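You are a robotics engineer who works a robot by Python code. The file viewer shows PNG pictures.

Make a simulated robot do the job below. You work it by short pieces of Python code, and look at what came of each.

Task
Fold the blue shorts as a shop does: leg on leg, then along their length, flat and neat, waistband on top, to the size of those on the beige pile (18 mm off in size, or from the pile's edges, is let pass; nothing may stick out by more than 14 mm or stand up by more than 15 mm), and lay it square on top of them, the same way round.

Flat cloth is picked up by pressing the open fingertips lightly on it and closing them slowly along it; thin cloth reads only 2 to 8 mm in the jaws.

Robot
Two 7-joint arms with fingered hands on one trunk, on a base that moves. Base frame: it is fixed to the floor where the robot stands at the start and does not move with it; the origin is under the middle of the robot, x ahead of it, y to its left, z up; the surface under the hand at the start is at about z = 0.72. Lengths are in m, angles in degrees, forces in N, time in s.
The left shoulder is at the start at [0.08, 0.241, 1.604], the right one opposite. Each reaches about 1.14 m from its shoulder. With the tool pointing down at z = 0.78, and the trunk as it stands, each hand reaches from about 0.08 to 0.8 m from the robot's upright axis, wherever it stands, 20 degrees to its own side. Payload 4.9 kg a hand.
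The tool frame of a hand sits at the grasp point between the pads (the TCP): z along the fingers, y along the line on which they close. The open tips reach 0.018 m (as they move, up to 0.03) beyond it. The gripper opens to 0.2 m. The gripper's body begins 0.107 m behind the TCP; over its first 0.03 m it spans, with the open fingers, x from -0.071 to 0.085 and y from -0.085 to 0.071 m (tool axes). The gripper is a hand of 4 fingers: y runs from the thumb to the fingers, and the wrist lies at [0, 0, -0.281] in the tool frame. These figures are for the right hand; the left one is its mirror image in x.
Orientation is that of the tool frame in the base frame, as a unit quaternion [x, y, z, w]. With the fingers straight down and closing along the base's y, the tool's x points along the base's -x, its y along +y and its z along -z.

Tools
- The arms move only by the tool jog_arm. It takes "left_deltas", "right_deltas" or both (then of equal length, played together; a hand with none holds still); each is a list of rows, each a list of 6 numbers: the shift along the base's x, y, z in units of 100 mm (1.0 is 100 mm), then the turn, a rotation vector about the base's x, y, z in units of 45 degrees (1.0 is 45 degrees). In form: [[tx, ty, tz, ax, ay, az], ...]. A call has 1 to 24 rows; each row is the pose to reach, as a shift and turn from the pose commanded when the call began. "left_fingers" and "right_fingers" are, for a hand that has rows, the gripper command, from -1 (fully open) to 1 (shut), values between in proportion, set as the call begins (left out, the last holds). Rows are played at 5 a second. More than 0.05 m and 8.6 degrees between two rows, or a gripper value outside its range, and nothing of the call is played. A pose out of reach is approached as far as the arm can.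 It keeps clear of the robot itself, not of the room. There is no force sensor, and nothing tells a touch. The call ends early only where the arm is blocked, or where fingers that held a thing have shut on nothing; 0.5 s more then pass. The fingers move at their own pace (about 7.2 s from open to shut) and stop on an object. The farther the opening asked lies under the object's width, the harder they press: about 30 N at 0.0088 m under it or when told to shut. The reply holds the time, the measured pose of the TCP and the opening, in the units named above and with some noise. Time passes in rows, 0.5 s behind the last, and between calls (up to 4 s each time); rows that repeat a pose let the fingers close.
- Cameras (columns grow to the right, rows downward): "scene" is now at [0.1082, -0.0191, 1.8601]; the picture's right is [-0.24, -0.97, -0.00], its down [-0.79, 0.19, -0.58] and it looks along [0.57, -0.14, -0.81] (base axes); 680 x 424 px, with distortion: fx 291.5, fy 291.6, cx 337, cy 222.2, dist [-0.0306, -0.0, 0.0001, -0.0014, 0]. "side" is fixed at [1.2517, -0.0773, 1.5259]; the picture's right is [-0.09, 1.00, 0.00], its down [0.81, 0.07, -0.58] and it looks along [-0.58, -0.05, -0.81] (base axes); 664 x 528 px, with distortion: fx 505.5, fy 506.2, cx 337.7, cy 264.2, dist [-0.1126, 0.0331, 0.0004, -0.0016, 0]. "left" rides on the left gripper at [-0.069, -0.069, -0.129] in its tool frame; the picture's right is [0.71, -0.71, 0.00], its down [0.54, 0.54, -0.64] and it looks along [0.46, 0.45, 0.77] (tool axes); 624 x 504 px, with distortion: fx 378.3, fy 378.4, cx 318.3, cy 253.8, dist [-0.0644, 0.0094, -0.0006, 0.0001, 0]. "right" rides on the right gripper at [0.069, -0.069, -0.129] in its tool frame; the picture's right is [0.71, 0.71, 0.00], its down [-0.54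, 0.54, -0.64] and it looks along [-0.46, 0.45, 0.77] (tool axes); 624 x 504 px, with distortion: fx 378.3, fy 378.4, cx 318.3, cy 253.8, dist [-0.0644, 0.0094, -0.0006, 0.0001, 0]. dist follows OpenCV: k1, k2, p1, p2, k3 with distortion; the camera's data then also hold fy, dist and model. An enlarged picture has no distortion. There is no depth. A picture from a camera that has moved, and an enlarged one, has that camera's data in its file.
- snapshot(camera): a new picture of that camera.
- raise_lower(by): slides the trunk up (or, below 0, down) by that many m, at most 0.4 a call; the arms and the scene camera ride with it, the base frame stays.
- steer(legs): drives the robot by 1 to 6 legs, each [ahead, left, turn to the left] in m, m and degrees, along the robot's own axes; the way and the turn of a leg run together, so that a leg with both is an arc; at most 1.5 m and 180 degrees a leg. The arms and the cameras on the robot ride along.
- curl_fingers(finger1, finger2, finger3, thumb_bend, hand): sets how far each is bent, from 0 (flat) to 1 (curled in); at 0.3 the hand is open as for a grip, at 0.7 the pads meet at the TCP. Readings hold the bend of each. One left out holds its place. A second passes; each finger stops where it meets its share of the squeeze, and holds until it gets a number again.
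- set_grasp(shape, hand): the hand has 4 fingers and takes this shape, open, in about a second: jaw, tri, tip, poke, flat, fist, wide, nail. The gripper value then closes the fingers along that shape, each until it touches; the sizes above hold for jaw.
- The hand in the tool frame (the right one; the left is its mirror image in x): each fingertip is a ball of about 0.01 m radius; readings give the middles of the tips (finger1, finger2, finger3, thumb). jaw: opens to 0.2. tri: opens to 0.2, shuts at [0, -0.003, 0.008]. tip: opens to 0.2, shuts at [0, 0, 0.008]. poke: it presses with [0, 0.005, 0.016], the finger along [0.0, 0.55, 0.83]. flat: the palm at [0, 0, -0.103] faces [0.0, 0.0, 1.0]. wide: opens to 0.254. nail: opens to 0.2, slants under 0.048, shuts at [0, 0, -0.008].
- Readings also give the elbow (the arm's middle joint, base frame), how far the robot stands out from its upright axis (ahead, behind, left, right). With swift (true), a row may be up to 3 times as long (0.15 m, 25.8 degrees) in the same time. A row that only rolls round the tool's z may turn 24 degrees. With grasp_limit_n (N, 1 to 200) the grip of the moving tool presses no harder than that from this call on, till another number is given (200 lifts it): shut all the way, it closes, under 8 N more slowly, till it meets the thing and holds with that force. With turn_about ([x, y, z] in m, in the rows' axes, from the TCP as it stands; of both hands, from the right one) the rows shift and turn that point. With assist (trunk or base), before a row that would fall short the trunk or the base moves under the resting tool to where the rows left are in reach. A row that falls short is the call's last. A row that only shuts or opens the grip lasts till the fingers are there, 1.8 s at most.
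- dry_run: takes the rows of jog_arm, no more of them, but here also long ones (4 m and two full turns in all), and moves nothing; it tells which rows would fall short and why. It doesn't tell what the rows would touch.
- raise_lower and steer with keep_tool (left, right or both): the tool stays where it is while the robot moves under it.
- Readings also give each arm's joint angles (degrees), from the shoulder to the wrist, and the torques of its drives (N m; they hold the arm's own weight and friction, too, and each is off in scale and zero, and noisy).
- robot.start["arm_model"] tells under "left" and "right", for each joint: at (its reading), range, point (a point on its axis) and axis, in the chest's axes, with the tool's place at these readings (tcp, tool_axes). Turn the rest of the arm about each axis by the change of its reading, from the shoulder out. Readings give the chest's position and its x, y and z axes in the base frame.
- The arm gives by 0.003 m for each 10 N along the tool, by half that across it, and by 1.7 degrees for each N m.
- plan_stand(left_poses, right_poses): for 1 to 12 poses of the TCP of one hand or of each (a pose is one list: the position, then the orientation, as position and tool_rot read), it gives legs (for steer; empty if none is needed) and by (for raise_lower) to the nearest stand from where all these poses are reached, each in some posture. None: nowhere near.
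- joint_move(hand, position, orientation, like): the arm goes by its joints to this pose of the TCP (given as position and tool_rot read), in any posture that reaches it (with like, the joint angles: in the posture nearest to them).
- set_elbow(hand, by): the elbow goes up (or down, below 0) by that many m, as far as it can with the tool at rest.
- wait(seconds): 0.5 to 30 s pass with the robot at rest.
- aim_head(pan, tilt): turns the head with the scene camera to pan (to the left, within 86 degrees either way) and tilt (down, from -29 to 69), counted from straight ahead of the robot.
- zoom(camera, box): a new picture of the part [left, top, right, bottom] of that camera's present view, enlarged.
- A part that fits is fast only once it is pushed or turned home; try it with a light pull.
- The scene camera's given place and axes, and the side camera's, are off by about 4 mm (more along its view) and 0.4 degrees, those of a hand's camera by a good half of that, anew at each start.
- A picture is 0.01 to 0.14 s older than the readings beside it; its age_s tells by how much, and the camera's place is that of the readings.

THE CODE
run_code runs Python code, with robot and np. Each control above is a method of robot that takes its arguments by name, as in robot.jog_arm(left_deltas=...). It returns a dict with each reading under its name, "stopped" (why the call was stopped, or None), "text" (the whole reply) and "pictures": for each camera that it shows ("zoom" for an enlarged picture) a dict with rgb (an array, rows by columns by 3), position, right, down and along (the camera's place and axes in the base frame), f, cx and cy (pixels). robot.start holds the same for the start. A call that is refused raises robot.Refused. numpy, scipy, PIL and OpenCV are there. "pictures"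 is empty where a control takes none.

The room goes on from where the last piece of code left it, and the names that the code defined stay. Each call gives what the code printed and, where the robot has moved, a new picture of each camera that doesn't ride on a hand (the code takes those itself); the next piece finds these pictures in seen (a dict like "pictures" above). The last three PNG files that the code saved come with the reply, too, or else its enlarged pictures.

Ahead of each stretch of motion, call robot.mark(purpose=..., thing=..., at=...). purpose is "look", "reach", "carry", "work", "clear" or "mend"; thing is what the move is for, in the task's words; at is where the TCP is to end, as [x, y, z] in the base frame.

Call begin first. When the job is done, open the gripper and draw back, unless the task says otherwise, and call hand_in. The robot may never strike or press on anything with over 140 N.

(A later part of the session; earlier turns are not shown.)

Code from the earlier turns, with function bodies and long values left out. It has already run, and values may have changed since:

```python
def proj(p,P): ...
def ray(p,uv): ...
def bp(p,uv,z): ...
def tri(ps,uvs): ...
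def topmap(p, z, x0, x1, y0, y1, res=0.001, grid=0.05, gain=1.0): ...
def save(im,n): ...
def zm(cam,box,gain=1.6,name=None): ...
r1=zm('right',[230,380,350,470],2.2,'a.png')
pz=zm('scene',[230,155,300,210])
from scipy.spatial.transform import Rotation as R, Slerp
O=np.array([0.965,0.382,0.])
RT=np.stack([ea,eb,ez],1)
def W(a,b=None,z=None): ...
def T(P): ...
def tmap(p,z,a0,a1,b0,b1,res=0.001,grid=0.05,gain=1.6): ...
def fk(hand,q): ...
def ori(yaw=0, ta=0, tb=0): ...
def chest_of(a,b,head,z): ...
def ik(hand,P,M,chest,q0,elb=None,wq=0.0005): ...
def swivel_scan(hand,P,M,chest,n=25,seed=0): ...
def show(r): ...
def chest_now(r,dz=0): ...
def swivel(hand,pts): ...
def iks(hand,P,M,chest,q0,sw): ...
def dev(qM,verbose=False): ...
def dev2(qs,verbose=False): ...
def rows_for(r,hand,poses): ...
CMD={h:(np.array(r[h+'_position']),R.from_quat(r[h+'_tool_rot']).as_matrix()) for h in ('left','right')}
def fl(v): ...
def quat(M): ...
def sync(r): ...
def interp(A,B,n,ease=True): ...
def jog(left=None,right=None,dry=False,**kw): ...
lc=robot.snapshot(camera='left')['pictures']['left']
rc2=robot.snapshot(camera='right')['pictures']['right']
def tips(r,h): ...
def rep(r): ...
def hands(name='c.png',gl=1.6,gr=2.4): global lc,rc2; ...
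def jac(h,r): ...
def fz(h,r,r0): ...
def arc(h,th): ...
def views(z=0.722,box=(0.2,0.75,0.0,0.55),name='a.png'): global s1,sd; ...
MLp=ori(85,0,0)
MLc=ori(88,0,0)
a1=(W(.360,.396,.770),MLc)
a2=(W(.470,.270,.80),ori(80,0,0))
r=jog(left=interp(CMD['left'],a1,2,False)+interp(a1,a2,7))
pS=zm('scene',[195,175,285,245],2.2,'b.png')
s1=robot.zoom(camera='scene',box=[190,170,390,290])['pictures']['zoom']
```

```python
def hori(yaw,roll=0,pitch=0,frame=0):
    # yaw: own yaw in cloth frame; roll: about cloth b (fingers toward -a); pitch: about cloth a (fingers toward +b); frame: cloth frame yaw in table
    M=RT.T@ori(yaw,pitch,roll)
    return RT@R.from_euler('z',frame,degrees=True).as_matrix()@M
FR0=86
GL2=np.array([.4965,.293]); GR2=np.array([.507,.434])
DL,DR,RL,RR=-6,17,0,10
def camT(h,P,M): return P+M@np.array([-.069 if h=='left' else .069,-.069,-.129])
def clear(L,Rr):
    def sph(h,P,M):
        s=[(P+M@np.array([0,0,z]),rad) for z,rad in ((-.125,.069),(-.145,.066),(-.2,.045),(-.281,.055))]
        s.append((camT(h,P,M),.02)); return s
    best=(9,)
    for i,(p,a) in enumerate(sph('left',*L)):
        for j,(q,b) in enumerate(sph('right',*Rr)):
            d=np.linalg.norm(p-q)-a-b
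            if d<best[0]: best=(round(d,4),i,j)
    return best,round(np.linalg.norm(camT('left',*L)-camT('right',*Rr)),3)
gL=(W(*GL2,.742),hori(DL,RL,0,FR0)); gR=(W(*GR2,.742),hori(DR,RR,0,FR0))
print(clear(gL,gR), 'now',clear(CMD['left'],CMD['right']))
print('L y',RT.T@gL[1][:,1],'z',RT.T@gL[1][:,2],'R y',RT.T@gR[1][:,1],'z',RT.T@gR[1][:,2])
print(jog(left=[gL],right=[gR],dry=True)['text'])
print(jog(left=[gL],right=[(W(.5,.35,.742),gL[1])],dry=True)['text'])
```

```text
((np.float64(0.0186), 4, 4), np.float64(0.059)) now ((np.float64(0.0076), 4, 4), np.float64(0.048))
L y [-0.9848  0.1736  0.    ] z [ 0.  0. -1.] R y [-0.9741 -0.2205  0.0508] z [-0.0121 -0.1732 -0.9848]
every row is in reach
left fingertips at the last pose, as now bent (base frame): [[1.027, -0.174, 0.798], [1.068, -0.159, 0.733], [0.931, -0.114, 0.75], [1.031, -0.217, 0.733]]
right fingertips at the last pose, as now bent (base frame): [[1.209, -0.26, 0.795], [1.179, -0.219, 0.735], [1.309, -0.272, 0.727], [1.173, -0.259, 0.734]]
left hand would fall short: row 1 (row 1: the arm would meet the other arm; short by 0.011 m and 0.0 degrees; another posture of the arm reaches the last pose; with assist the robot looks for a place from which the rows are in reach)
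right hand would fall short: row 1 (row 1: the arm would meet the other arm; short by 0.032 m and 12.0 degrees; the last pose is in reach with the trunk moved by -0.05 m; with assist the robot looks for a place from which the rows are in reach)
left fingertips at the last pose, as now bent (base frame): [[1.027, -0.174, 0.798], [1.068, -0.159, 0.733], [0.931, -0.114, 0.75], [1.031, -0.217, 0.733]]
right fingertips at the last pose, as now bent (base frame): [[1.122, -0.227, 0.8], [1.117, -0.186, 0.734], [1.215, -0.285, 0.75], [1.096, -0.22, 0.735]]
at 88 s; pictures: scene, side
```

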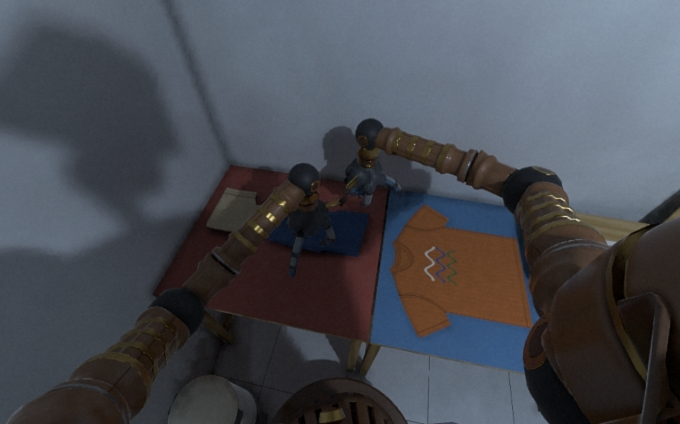

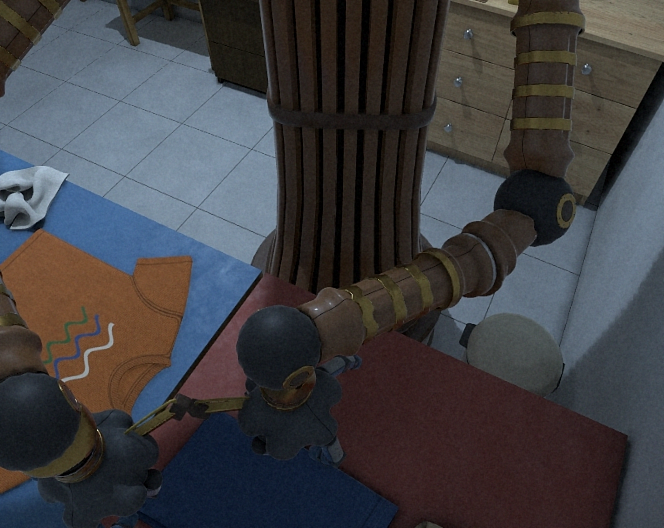

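```python
def hori(yaw,roll=0,pitch=0,frame=0):
    M0=RT.T@ori(0)
    return RT@R.from_euler('z',frame,degrees=True).as_matrix()@R.from_euler('x',pitch,degrees=True).as_matrix()@R.from_euler('z',yaw,degrees=True).as_matrix()@R.from_euler('y',roll,degrees=True).as_matrix()@M0
SEP=np.linalg.norm(GR2-GL2); MID0=(GL2+GR2)/2; FR0=np.degrees(np.arctan2(*(GR2-GL2)[::-1])); print(SEP,MID0,FR0)
def pair(mid,z,frame,pitch,sep=None,rl=None,rr=None):
    sep=SEP if sep is None else sep; d=np.array([np.cos(np.radians(frame)),np.sin(np.radians(frame))])*sep/2; mid=np.array(mid)
    return (W(*(mid-d),z),hori(DL,RL if rl is None else rl,pitch,frame)),(W(*(mid+d),z),hori(DR,RR if rr is None else rr,pitch,frame))
AF=0.084+SEP/2
way=[(MID0,.742,FR0,0),(MID0,.86,FR0,0),(MID0+[-.04,0],.94,FR0,5),((.36,.40),.97,55,12),((.25,.46),.97,25,20),((AF,.52),.96,0,28),((AF,.44),.89,0,35),((AF,.36),.83,0,45),((AF,.285),.77,0,52)]
Ls=[pair(*w)[0] for w in way]; Rs=[pair(*w)[1] for w in way]
print(jog(left=Ls,right=Rs,dry=True)['text'])
ch=chest_now(r); print('swivel now',swivel('left',fk('left',r['left_joint angles'])[2]),swivel('right',fk('right',r['right_joint angles'])[2]))
for sw in (45,70):
    q=np.array(r['left_joint angles']); q2=np.array(r['right_joint angles'])
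    for L,Rr in zip(Ls,Rs):
        q,e,pts,s_=iks('left',*L,ch,q,sw); q2,e2,pts2,s2=iks('right',*Rr,ch,q2,sw)
        print(sw,np.round(q),round(e,3),np.round(T(pts[3]),2),'|',np.round(q2),round(e2,3),clear(L,Rr)[0][0])
```

```text
0.1413904169312758 [0.5018 0.3635] 85.74115387782965
every row is in reach
left fingertips at the last pose, as now bent (base frame): [[1.167, 0.237, 0.807], [1.222, 0.183, 0.792], [1.252, 0.324, 0.786], [1.185, 0.205, 0.738]]
right fingertips at the last pose, as now bent (base frame): [[1.098, 0.048, 0.81], [1.17, 0.066, 0.789], [1.128, -0.068, 0.792], [1.143, 0.064, 0.759]]
swivel now 37.13011483745731 76.64124460417571
45 [  6.  43. -68.  74.  39. -92. 111.] 0.0 [ 0.3  -0.07  1.04] | [ 18.  50. -57.  51.  46. -93. -54.] 0.0 0.0176
45 [   7.   48.  -65.   84.   44. -104.  116.] 0.0 [ 0.28 -0.05  1.07] | [  22.   54.  -57.   65.   50. -106.  -48.] 0.0 0.0176
45 [   9.   53.  -64.   89.   46. -113.  117.] 0.0 [ 0.26 -0.04  1.1 ] | [  21.   58.  -55.   68.   56. -108.  -44.] 0.0 0.0176
45 [  15.   55.  -59.   86.   36. -110.   72.] 0.0 [ 0.22 -0.05  1.11] | [ 19.  60. -54.  69.  56. -97. -13.] 0.0 0.0176
45 [ 19.  58. -55.  71.  36. -91.  28.] 0.0 [ 0.18 -0.06  1.14] | [ 11.  61. -53.  65.  44. -86.  19.] 0.0 0.0176
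45 [ 13.  68. -49.  37.  50. -66. -19.] 0.0 [ 0.19 -0.01  1.21] | [ -6.  66. -50.  43.  27. -76.  44.] 0.0 0.0176
45 [ 31.  52. -58.  65.  46. -62. -12.] 0.0 [ 0.15 -0.13  1.1 ] | [ -2.  54. -56.  61.  14. -78.  56.] 0.0 0.0176
45 [ 50.  42. -72.  81.  44. -50. -13.] 0.0 [ 0.15 -0.25  1.03] | [ -2.  45. -64.  70.  -1. -79.  68.] 0.0 0.0176
45 [ 68.  35. -86.  85.  47. -37. -21.] 0.0 [ 0.17 -0.34  0.99] | [ -6.  39. -70.  69. -13. -80.  78.] 0.0 0.0176
70 [  9.  57. -90.  74.  58. -81. 121.] 0.0 [ 0.25 -0.03  1.11] | [ 22.  60. -82.  51.  68. -84. -48.] 0.0 0.0176
70 [ 12.  64. -87.  84.  63. -90. 126.] 0.0 [ 0.22 -0.02  1.16] | [ 27.  66. -81.  65.  72. -94. -41.] 0.0 0.0176
70 [  14.   68.  -83.   89.   64. -100.  127.] 0.0 [ 0.2  -0.02  1.19] | [ 27.  71. -79.  68.  77. -94. -38.] 0.0 0.0176
70 [ 21.  70. -81.  86.  57. -97.  84.] 0.0 [ 0.15 -0.05  1.21] | [ 25.  72. -77.  69.  76. -84.  -7.] 0.0 0.0176
70 [ 25.  71. -78.  71.  55. -80.  38.] 0.0 [ 0.13 -0.06  1.22] | [ 17.  72. -77.  65.  63. -75.  27.] 0.0 0.0176
70 [ 17.  75. -74.  37.  72. -59. -14.] 0.0 [ 0.17 -0.02  1.25] | [ -1.  74. -74.  43.  48. -70.  52.] 0.0 0.0176
70 [ 36.  65. -82.  65.  61. -51.  -2.] 0.0 [ 0.1  -0.13  1.17] | [  3.  65. -81.  61.  33. -73.  69.] 0.0 0.0176
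70 [ 52.  57. -93.  81.  51. -37.   4.] 0.0 [ 0.08 -0.25  1.11] | [  2.  58. -88.  70.  16. -77.  83.] 0.0 0.0176
70 [  66.   51. -104.   85.   44.  -25.    2.] 0.0 [ 0.09 -0.33  1.06] | [ -3.  53. -93.  69.   5. -81.  93.] 0.0 0.0176
at 88 s; pictures: scene, side
```

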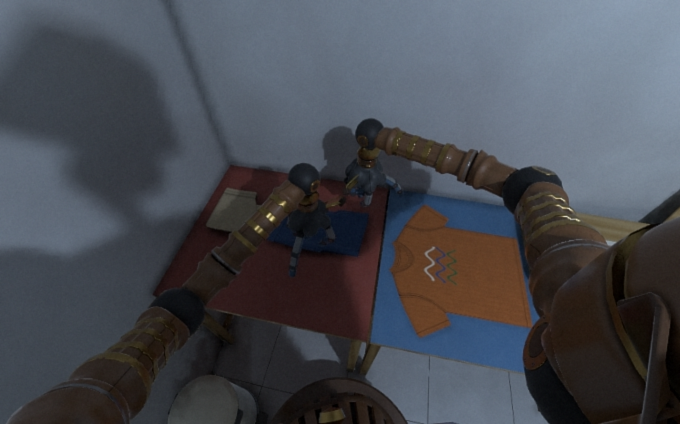

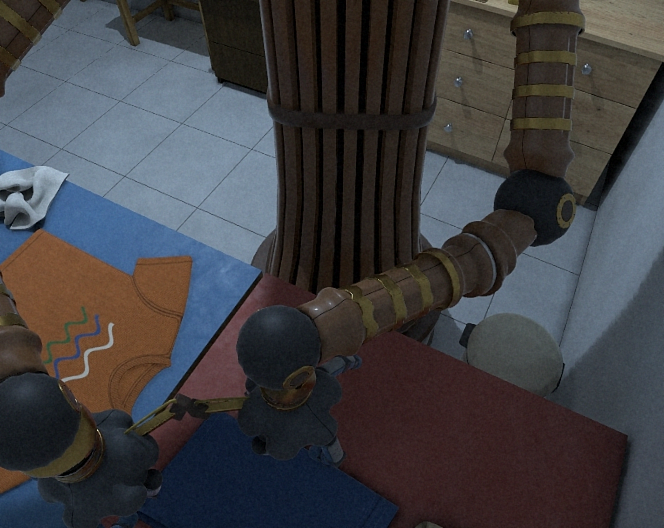

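```python
robot.mark(purpose='reach',thing='blue shorts',at=fl(W(*GR2,.742)))
hL_,hR_=pair(MID0,.768,FR0,0)
wL=(W(.462,.268,.775),hori(DL,0,0,FR0)); wR=(W(.60,.436,.825),hori(DR-8,6,0,FR0))
pl=interp(CMD['left'],wL,4,False)+[wL]*6+interp(wL,hL_,7)
pr=[(CMD['right'][0]+W(.002,0,0)-O,CMD['right'][1])]+interp(CMD['right'],wR,9,False)+interp(wR,hR_,7)
print([float(clear(a,b)[0][0]) for a,b in zip(pl,pr)])
print(jog(left=pl,right=pr,dry=True)['text'])
```

```text
[0.0138, 0.0232, 0.0366, 0.0516, 0.0592, 0.0588, 0.0583, 0.0576, 0.0568, 0.0559, 0.0481, 0.0388, 0.0313, 0.0282, 0.0303, 0.022, 0.0176]
every row is in reach
left fingertips at the last pose, as now bent (base frame): [[1.027, -0.174, 0.824], [1.068, -0.159, 0.759], [0.932, -0.114, 0.776], [1.031, -0.217, 0.759]]
right fingertips at the last pose, as now bent (base frame): [[1.21, -0.257, 0.82], [1.179, -0.22, 0.76], [1.309, -0.273, 0.752], [1.172, -0.259, 0.761]]
at 88 s; pictures: scene, side
```

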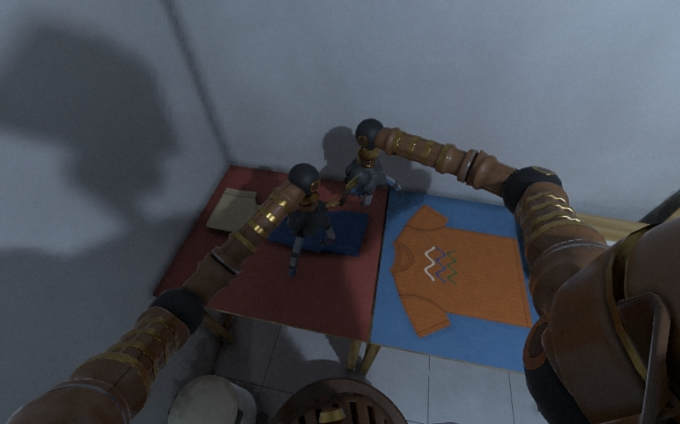

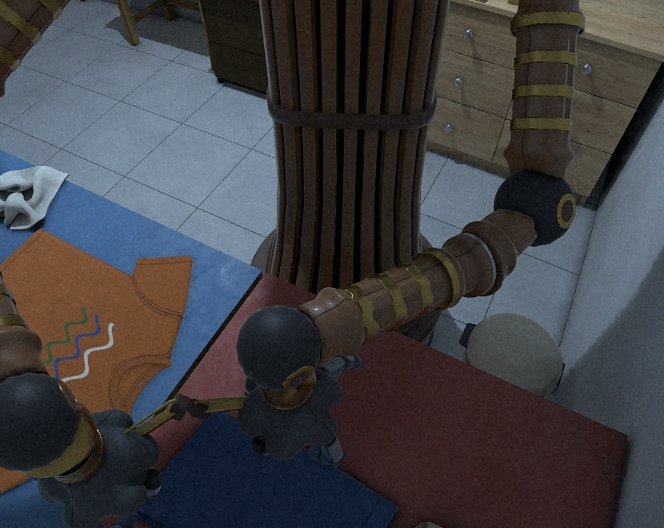

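```python
r=robot.curl_fingers(hand='left',finger2=0.595,thumb_bend=0.595,finger3=0.54)
r=robot.curl_fingers(hand='right',finger2=0.595,thumb_bend=0.595,finger3=0.0)
r=jog(left=pl,right=pr); rep(r); show(r)
print(T(tips(r,'left')),T(tips(r,'right')))
hands()
save(np.hstack([tmap(lc,0.728,0.36,0.60,0.22,0.50,res=0.0004,grid=0.02,gain=2),tmap(rc2,0.728,0.38,0.64,0.22,0.50,res=0.0004,grid=0.02,gain=2.5)]),'a.png')
zm('side',[130,330,420,528],2.5,'b.png');
```

```text
left T [0.4967 0.2936 0.7669] dz -0.0011 tq [0.57, 27.13, 11.74, 10.75, 0.01, 0.0, -0.04] bend [1.0, 0.59, 0.54, 0.59] f2/th [0.0001, 0.0369, 0.0075] [0.0002, -0.037, 0.0085]
right T [0.5068 0.4334 0.7674] dz -0.0006 tq [-0.04, 33.03, 13.74, 2.4, 0.25, -0.28, -0.01] bend [1.0, 0.59, 0.0, 0.59] f2/th [-0.0006, 0.0367, 0.0084] [-0.0002, -0.0372, 0.0075]
left T [0.4967 0.2936 0.7669] gap 0.0643 q [4.5, 40.6, -61.2, 77.4, 35.1, -97.8, 109.8] elb [ 0.3122 -0.0821  1.027 ]
right T [0.5068 0.4334 0.7674] gap 0.065 q [24.7, 67.1, -95.1, 57.0, 80.2, -80.2, -43.6] elb [0.8229 0.2516 1.176 ]
stopped None clock 94.1 base [0.3969, -0.1286, 3.1] chest [0.4038, -0.1273, 1.3535]
[[0.4915 0.2685 0.8232]
 [0.4603 0.3    0.7593]
 [0.4878 0.2445 0.7585]
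 [0.5331 0.2869 0.7585]] [[0.4988 0.4676 0.8213]
 [0.4713 0.4242 0.7591]
 [0.4743 0.5704 0.7533]
 [0.5433 0.4408 0.7599]]
at 94 s; pictures: scene, side, c.png, a.png, b.png
```

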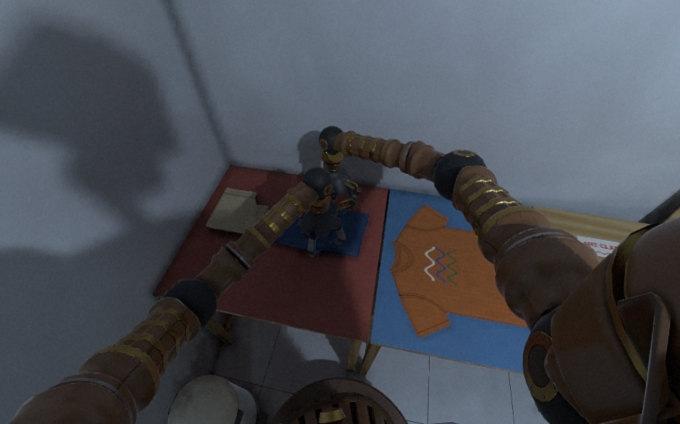

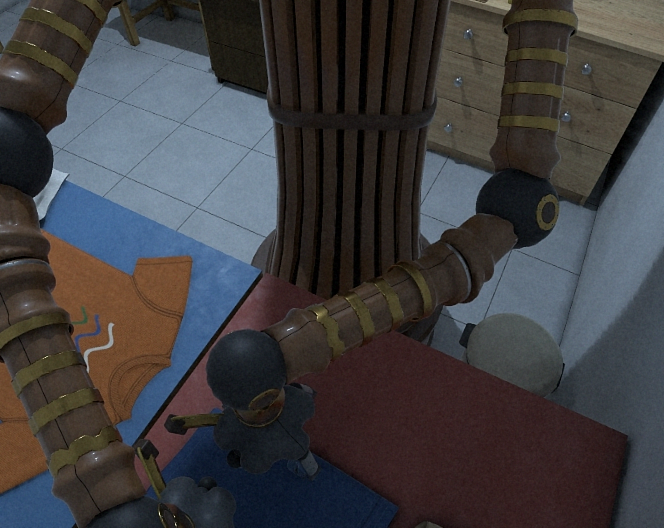

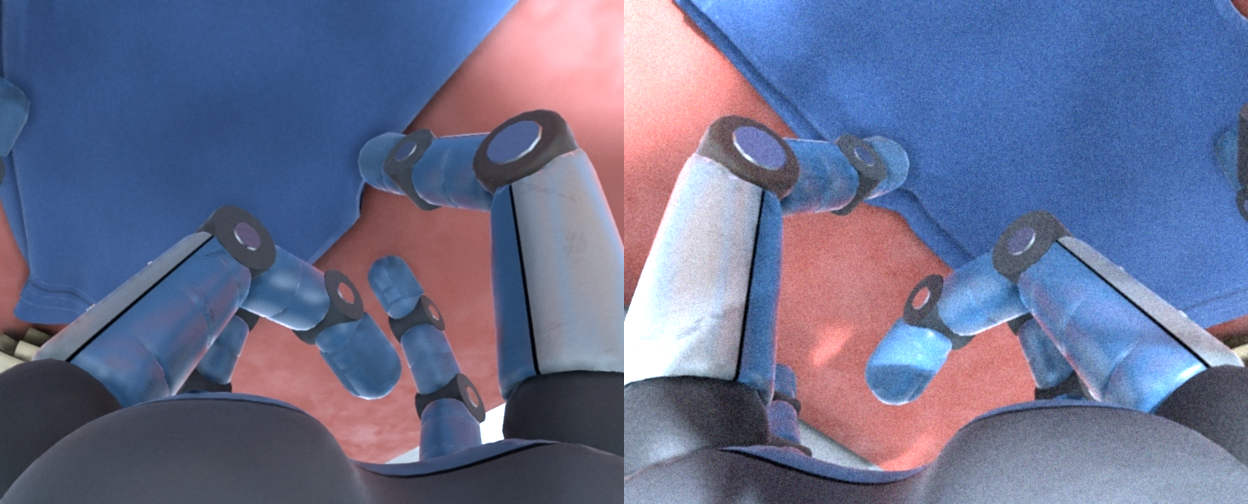

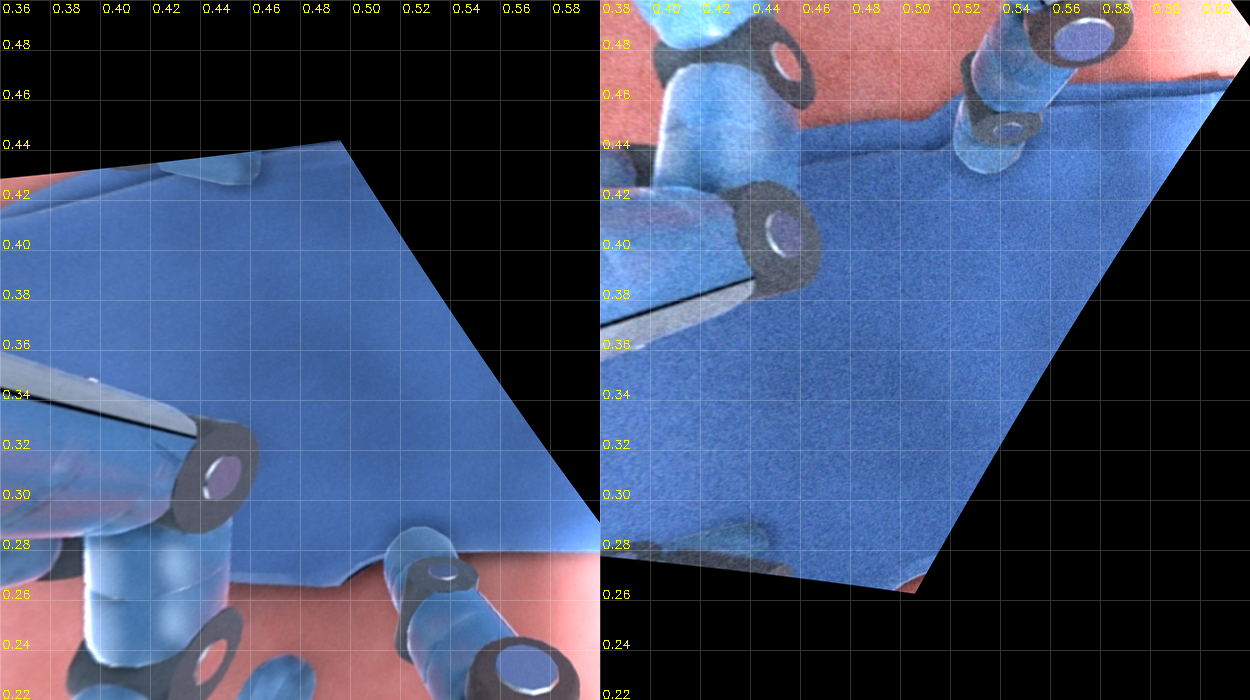

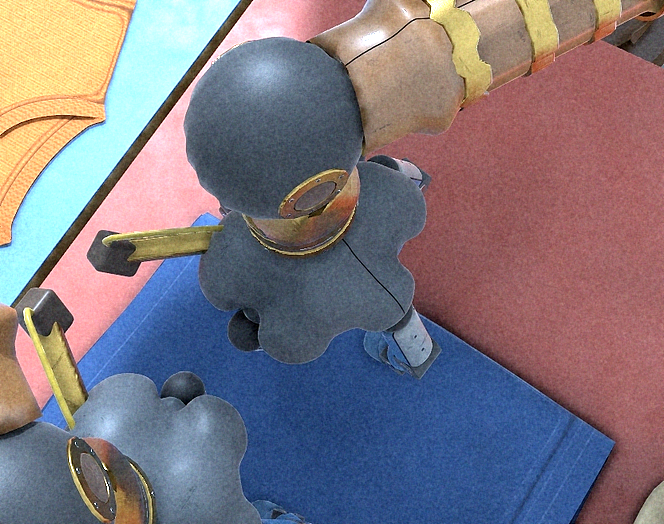

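```python
GL2=np.array([.4965,.2935]); GR2=np.array([.507,.4315]); DL,DR,RL,RR=-7,20,0,6.5
SEP=np.linalg.norm(GR2-GL2); MID0=(GL2+GR2)/2; FR0=np.degrees(np.arctan2(*(GR2-GL2)[::-1]))
gL,gR=pair(MID0,.7385,FR0,0); print(SEP,FR0,clear(gL,gR))
t=jog(left=[gL],right=[gR],dry=True)['text']; print(t)
if t.startswith('every'):
    r0=r; iL,iR=pair(MID0,.750,FR0,0)
    r=jog(left=interp(CMD['left'],iL,3,False)+interp(iL,gL,3,False),right=interp(CMD['right'],iR,3,False)+interp(iR,gR,3,False)); rep(r)
    print([fz(h,r,r0) for h in ('left','right')]); print(T(tips(r,'left')),T(tips(r,'right')))
    hands()
```

```text
0.1383988800532721 85.64892204842612 ((np.float64(0.0121), 4, 4), np.float64(0.052))
every row is in reach
left fingertips at the last pose, as now bent (base frame): [[1.028, -0.174, 0.795], [1.07, -0.158, 0.73], [1.008, -0.161, 0.73], [1.029, -0.219, 0.73]]
right fingertips at the last pose, as now bent (base frame): [[1.205, -0.254, 0.793], [1.176, -0.214, 0.73], [1.313, -0.266, 0.733], [1.168, -0.287, 0.73]]
left T [0.496  0.2943 0.7414] dz 0.0029 tq [-0.79, 23.44, 8.95, 7.29, 0.05, 0.43, 0.01] bend [1.0, 0.59, 0.54, 0.59] f2/th [-0.0004, 0.0366, 0.0067] [0.0002, -0.037, 0.0085]
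right T [0.5066 0.4313 0.7422] dz 0.0037 tq [0.45, 28.41, 10.99, 1.57, 0.01, 0.53, -0.15] bend [1.0, 0.59, 0.0, 0.59] f2/th [-0.0006, 0.0367, 0.0084] [-0.0002, -0.0372, 0.0075]
[8.205938043503583, 7.994323464189617]
[[0.4903 0.2691 0.7977]
 [0.4602 0.302  0.7347]
 [0.4859 0.2455 0.7328]
 [0.5322 0.2868 0.7329]] [[0.4978 0.4615 0.7982]
 [0.4714 0.4211 0.7336]
 [0.4681 0.5673 0.7372]
 [0.5426 0.4408 0.7349]]
at 96 s; pictures: scene, side, c.png
```

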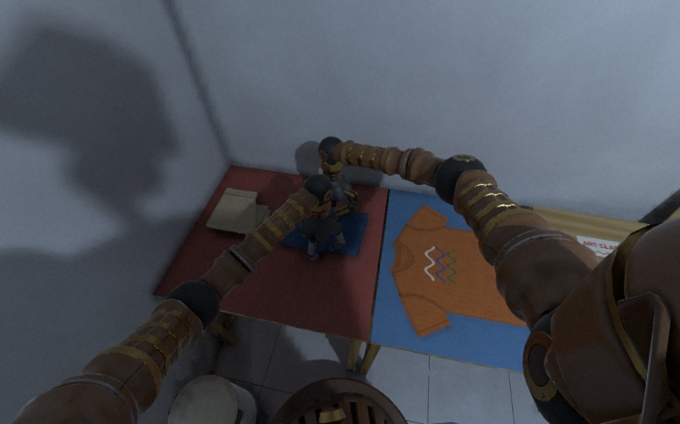

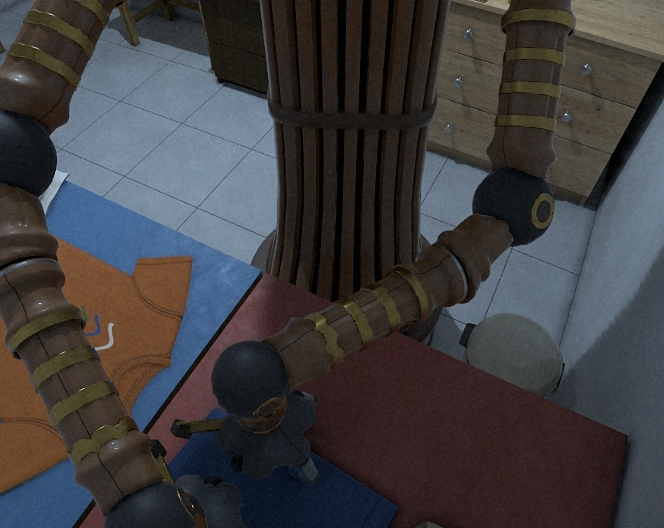

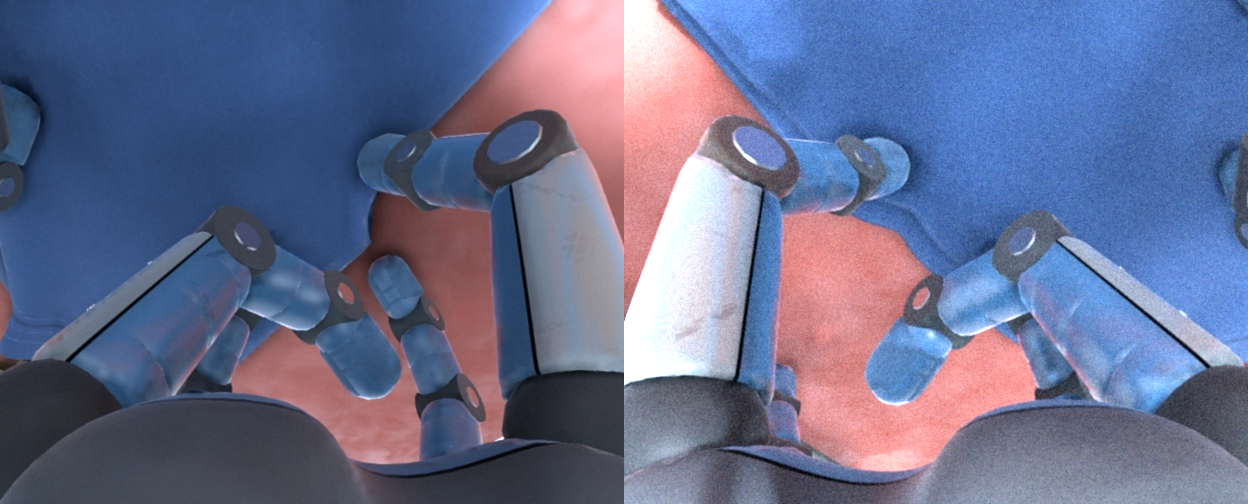

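```python
robot.mark(purpose='work',thing='blue shorts',at=fl(gR[0]))
for b in (0.62,0.648):
    for h in ('left','right'): r=robot.curl_fingers(hand=h,finger2=b,thumb_bend=b)
rep(r); print([fz(h,r,r0) for h in ('left','right')])
hands()
zm('left',[250,130,450,300],2.0,'a.png'); zm('right',[190,130,390,300],2.6,'b.png');
```

```text
left T [0.4959 0.2954 0.7416] dz 0.0031 tq [-0.18, 22.29, 8.28, 7.23, 0.1, -0.14, 0.04] bend [1.0, 0.65, 0.54, 0.64] f2/th [-0.0003, 0.0237, 0.0084] [0.0004, -0.0235, 0.0087]
right T [0.5056 0.4306 0.7413] dz 0.0028 tq [1.37, 29.66, 10.84, 1.02, -0.39, -0.05, 0.0] bend [1.0, 0.64, 0.0, 0.64] f2/th [0.0007, 0.0245, 0.0073] [-0.0003, -0.022, 0.0061]
[9.909114076133807, 6.668492984694395]
at 100 s; pictures: scene, side, c.png, a.png, b.png
```

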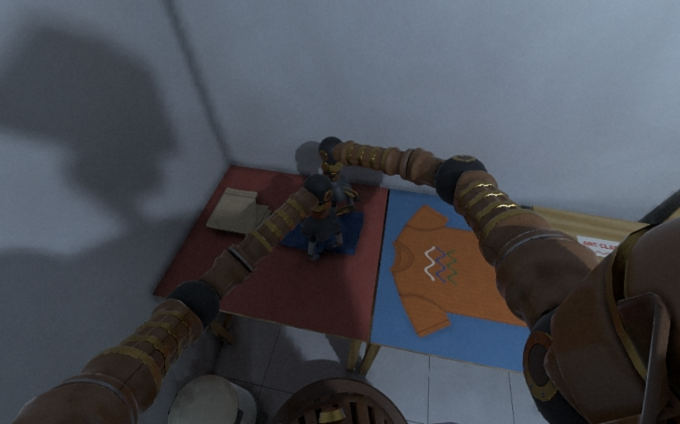

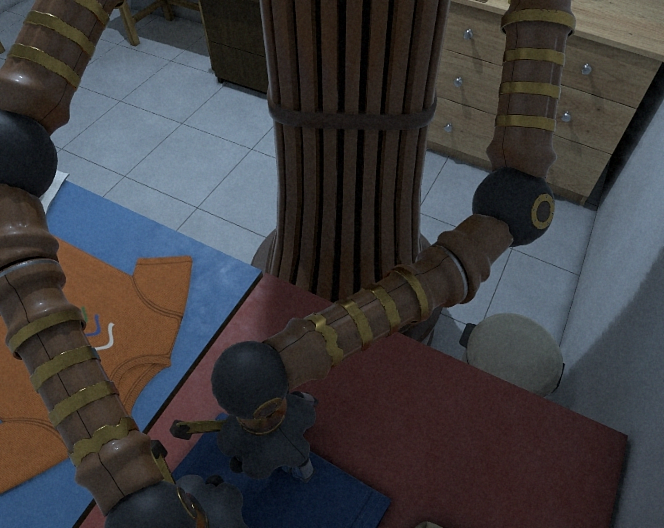

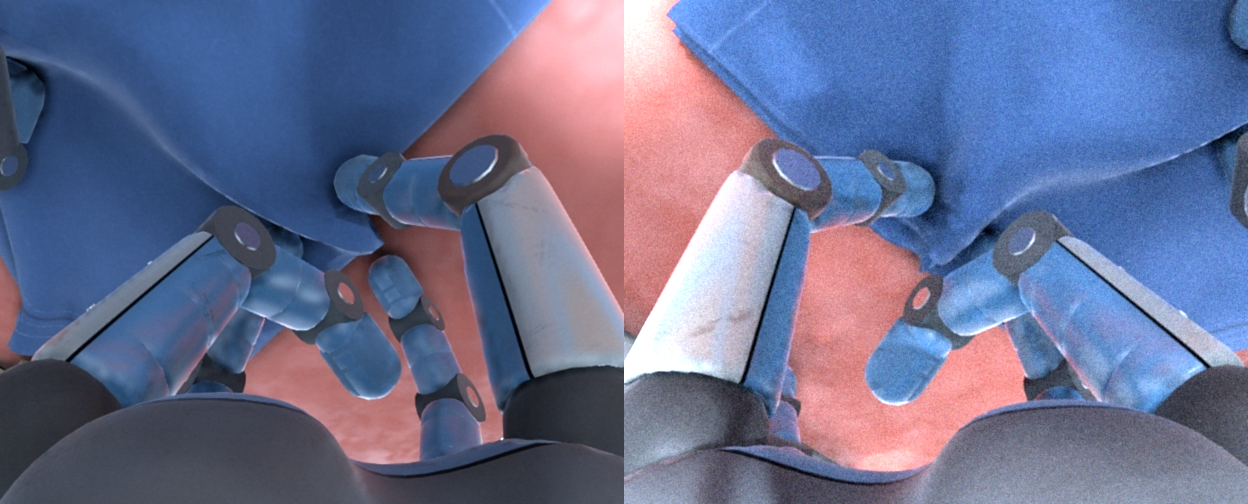

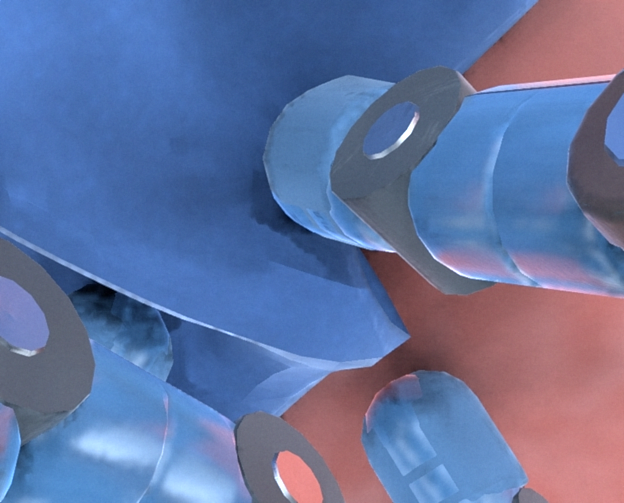

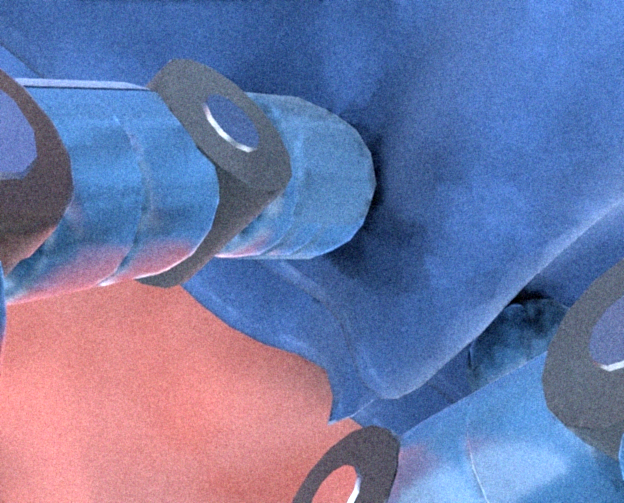

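```python
for b in (0.675,0.74):
    for h in ('left','right'): r=robot.curl_fingers(hand=h,finger2=b,thumb_bend=b)
rep(r); print([fz(h,r,r0) for h in ('left','right')])
hands()
zm('left',[250,130,450,300],2.0,'a.png'); zm('right',[190,130,390,300],2.6,'b.png');
```

```text
left T [0.4958 0.2957 0.7422] dz 0.0037 tq [-0.37, 21.51, 7.32, 6.75, 0.21, -0.32, 0.02] bend [1.0, 0.68, 0.54, 0.69] f2/th [-0.0014, 0.0135, 0.008] [0.0001, -0.0111, 0.0078]
right T [0.5057 0.4305 0.7422] dz 0.0037 tq [0.3, 28.67, 9.98, 1.26, -0.55, 0.25, -0.09] bend [1.0, 0.68, 0.0, 0.7] f2/th [0.0015, 0.0149, 0.0095] [0.0001, -0.009, 0.0074]
[11.640686915875866, 8.47808324726067]
at 104 s; pictures: scene, side, c.png, a.png, b.png
```

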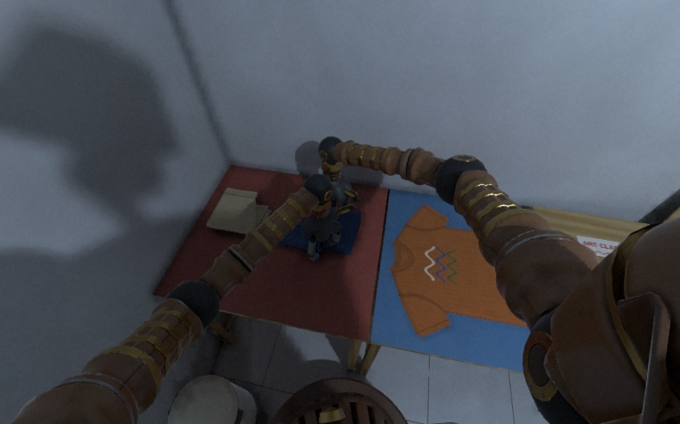

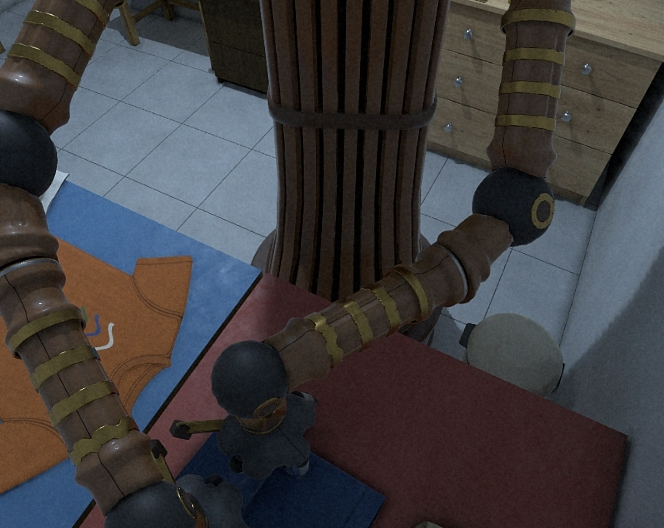

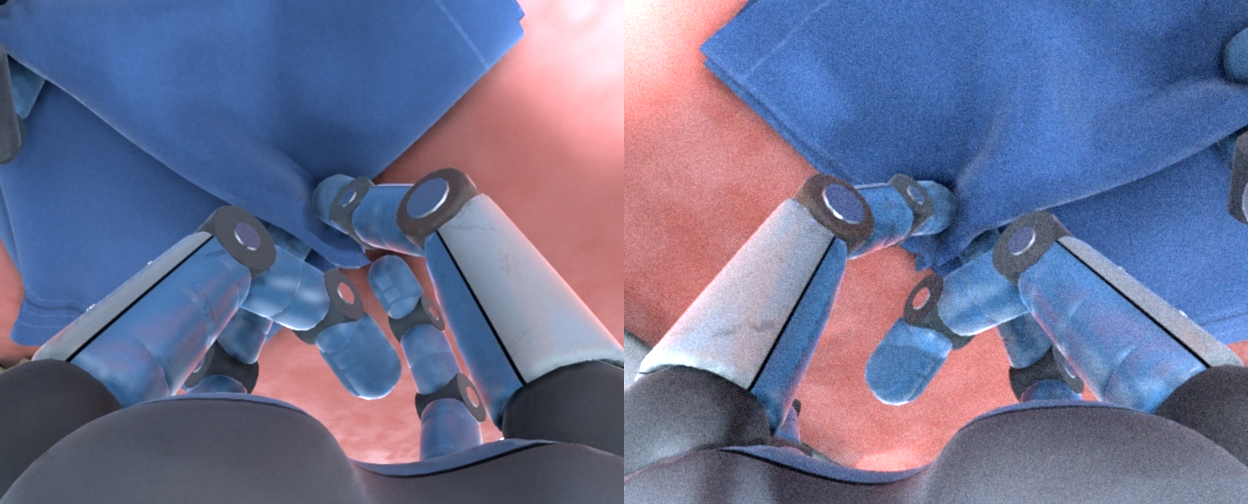

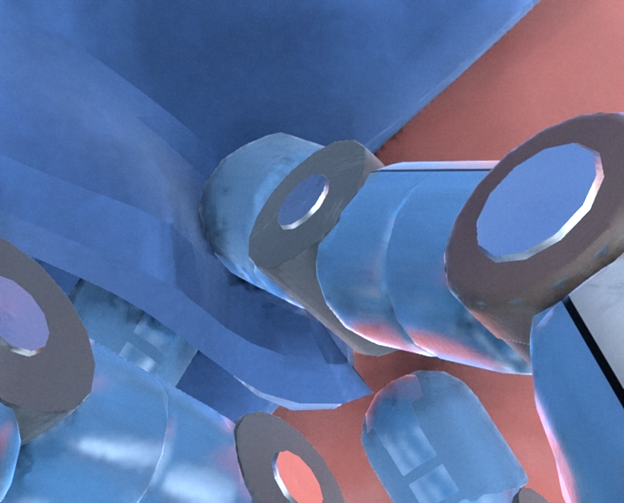

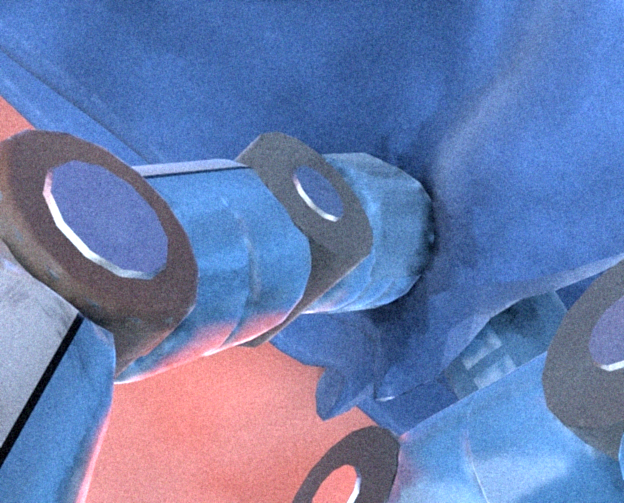

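```python
robot.mark(purpose='work',thing='blue shorts',at=fl(W(*GR2,.95)))
ps=[pair(MID0,z,FR0,0) for z in (.744,.751,.761,.774,.788,.801,.811)]
r=jog(left=[p[0] for p in ps],right=[p[1] for p in ps]); rep(r)
hands(); zm('scene',[260,190,380,280],2.4,'b.png'); zm('side',[170,380,400,528],2.5,'a.png');
```

```text
left T [0.4956 0.2941 0.81  ] dz -0.0010 tq [-0.63, 28.09, 12.61, 10.31, 0.29, -0.37, -0.02] bend [1.0, 0.68, 0.54, 0.7] f2/th [-0.0014, 0.0135, 0.008] [0.0001, -0.0111, 0.0078]
right T [0.5069 0.4312 0.8105] dz -0.0005 tq [0.78, 34.17, 16.16, 1.51, -0.16, -0.08, -0.04] bend [1.0, 0.68, 0.0, 0.7] f2/th [0.0015, 0.0151, 0.0095] [0.0003, -0.0089, 0.0077]
at 106 s; pictures: scene, side, c.png, b.png, a.png
```

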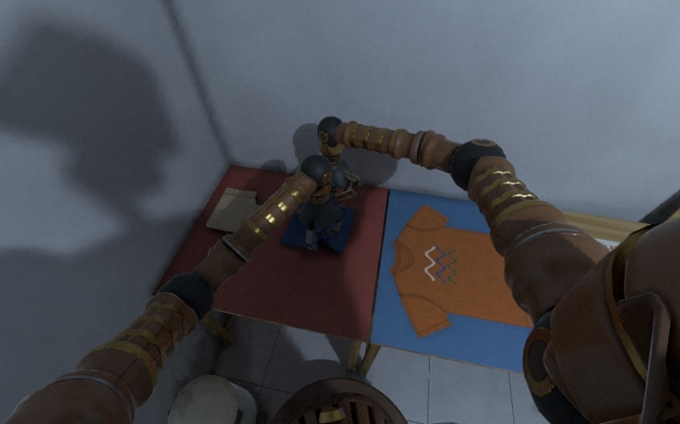

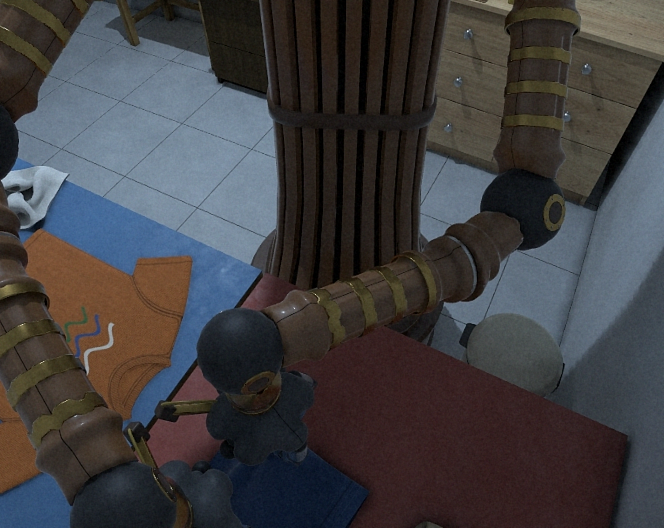

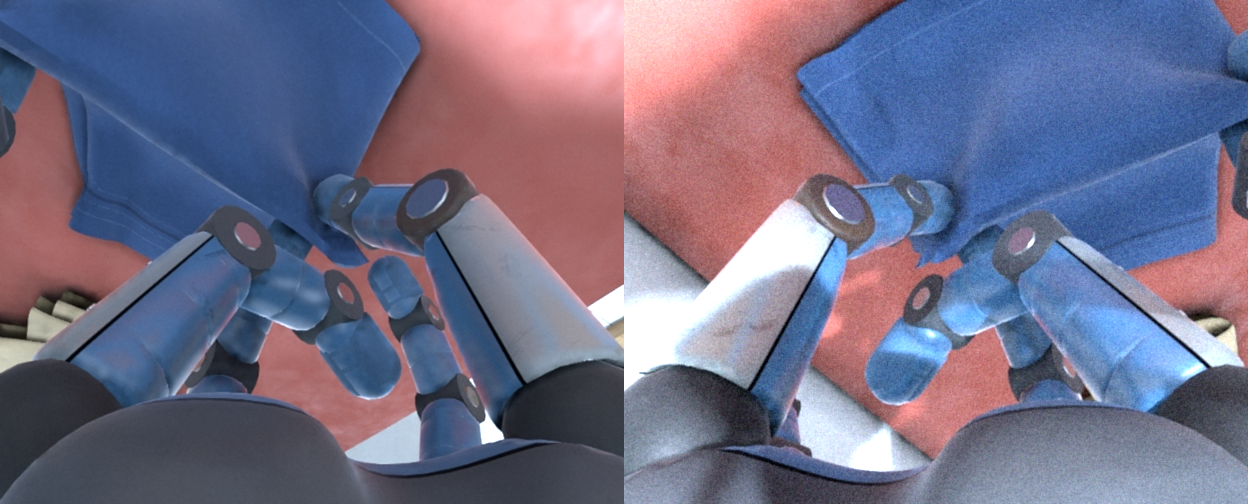

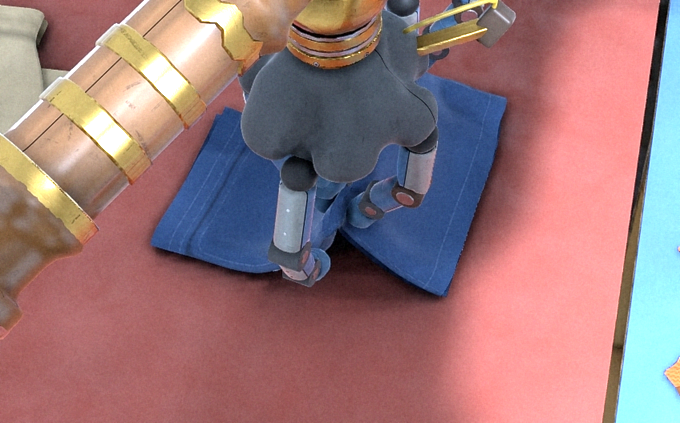

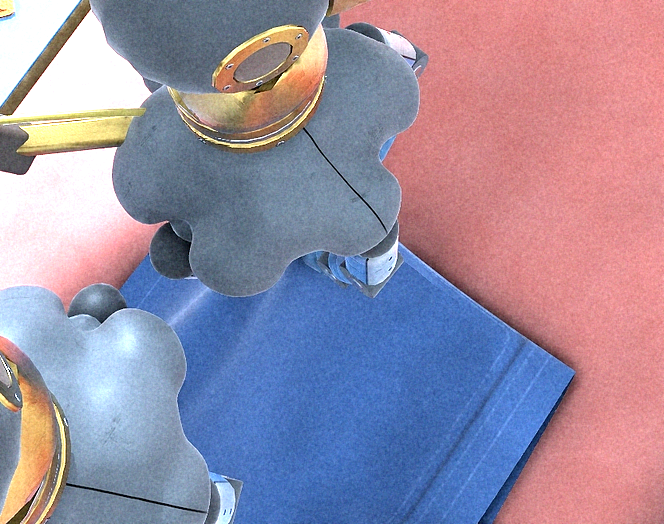

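```python
from scipy.interpolate import PchipInterpolator
def spline(ws,n,ease=0.5):
    ws=np.array(ws,float); d=np.linalg.norm(np.diff(ws*[1,1,1,.0025,.003],axis=0),axis=1); t=np.r_[0,np.cumsum(d)]; f=PchipInterpolator(t/t[-1],ws)
    s=np.linspace(0,1,n+1)[1:]; s=(1-ease)*s+ease*(3*s**2-2*s**3)
    return f(s)
def go(ws,n,dry=False,ease=0.5,**kw):
    global WP
    S=spline([WP]+list(ws),n,ease); ps=[pair(s[:2],s[2],s[3],s[4],**kw) for s in S]
    rr=jog(left=[p[0] for p in ps],right=[p[1] for p in ps],dry=dry)
    if not dry: WP=list(S[-1])
    return rr
WP=[*MID0,.811,FR0,0]
ws=[[MID0[0]-.004,MID0[1],.88,FR0,0],[MID0[0]-.03,MID0[1]+.003,.945,80,5],[.39,.39,.972,50,12],[.30,.43,.975,22,18]]
t=go(ws,20,dry=True)['text']; print(t)
if t.startswith('every'):
    robot.mark(purpose='carry',thing='blue shorts',at=fl(W(.223,.285,.77)))
    r=go(ws,20); rep(r); show(r)
    hands(); zm('scene',[180,130,380,280],2.4,'b.png'); zm('side',[200,330,560,528],2.5,'a.png');
```

```text
every row is in reach
left fingertips at the last pose, as now bent (base frame): [[1.236, 0.037, 1.03], [1.266, 0.007, 0.971], [1.259, 0.061, 0.969], [1.243, 0.013, 0.963]]
right fingertips at the last pose, as now bent (base frame): [[1.243, -0.158, 1.03], [1.265, -0.12, 0.97], [1.297, -0.26, 0.984], [1.243, -0.13, 0.964]]
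left T [0.2346 0.4042 0.9736] dz -0.0014 tq [1.59, 33.7, 20.53, 4.37, -0.64, -0.01, 0.03] bend [1.0, 0.68, 0.54, 0.7] f2/th [0.0012, 0.014, 0.0076] [0.0001, -0.0111, 0.0078]
right T [0.3628 0.4547 0.975 ] dz 0.0000 tq [2.11, 33.3, 16.64, 1.64, -0.77, 0.29, -0.1] bend [1.0, 0.68, 0.0, 0.7] f2/th [0.0033, 0.015, 0.0084] [0.0005, -0.0088, 0.0074]
left T [0.2346 0.4042 0.9736] gap 0.0562 q [26.3, 71.6, -80.5, 80.2, 56.8, -83.7, 41.0] elb [ 0.1243 -0.0691  1.218 ]
right T [0.3628 0.4547 0.975 ] gap 0.0554 q [24.6, 76.7, -86.8, 79.7, 65.6, -77.1, 38.1] elb [0.8213 0.2768 1.253 ]
stopped None clock 110.9 base [0.3969, -0.1286, 3.1] chest [0.4047, -0.1256, 1.353]
at 113 s; pictures: scene, side, c.png, b.png, a.png
```

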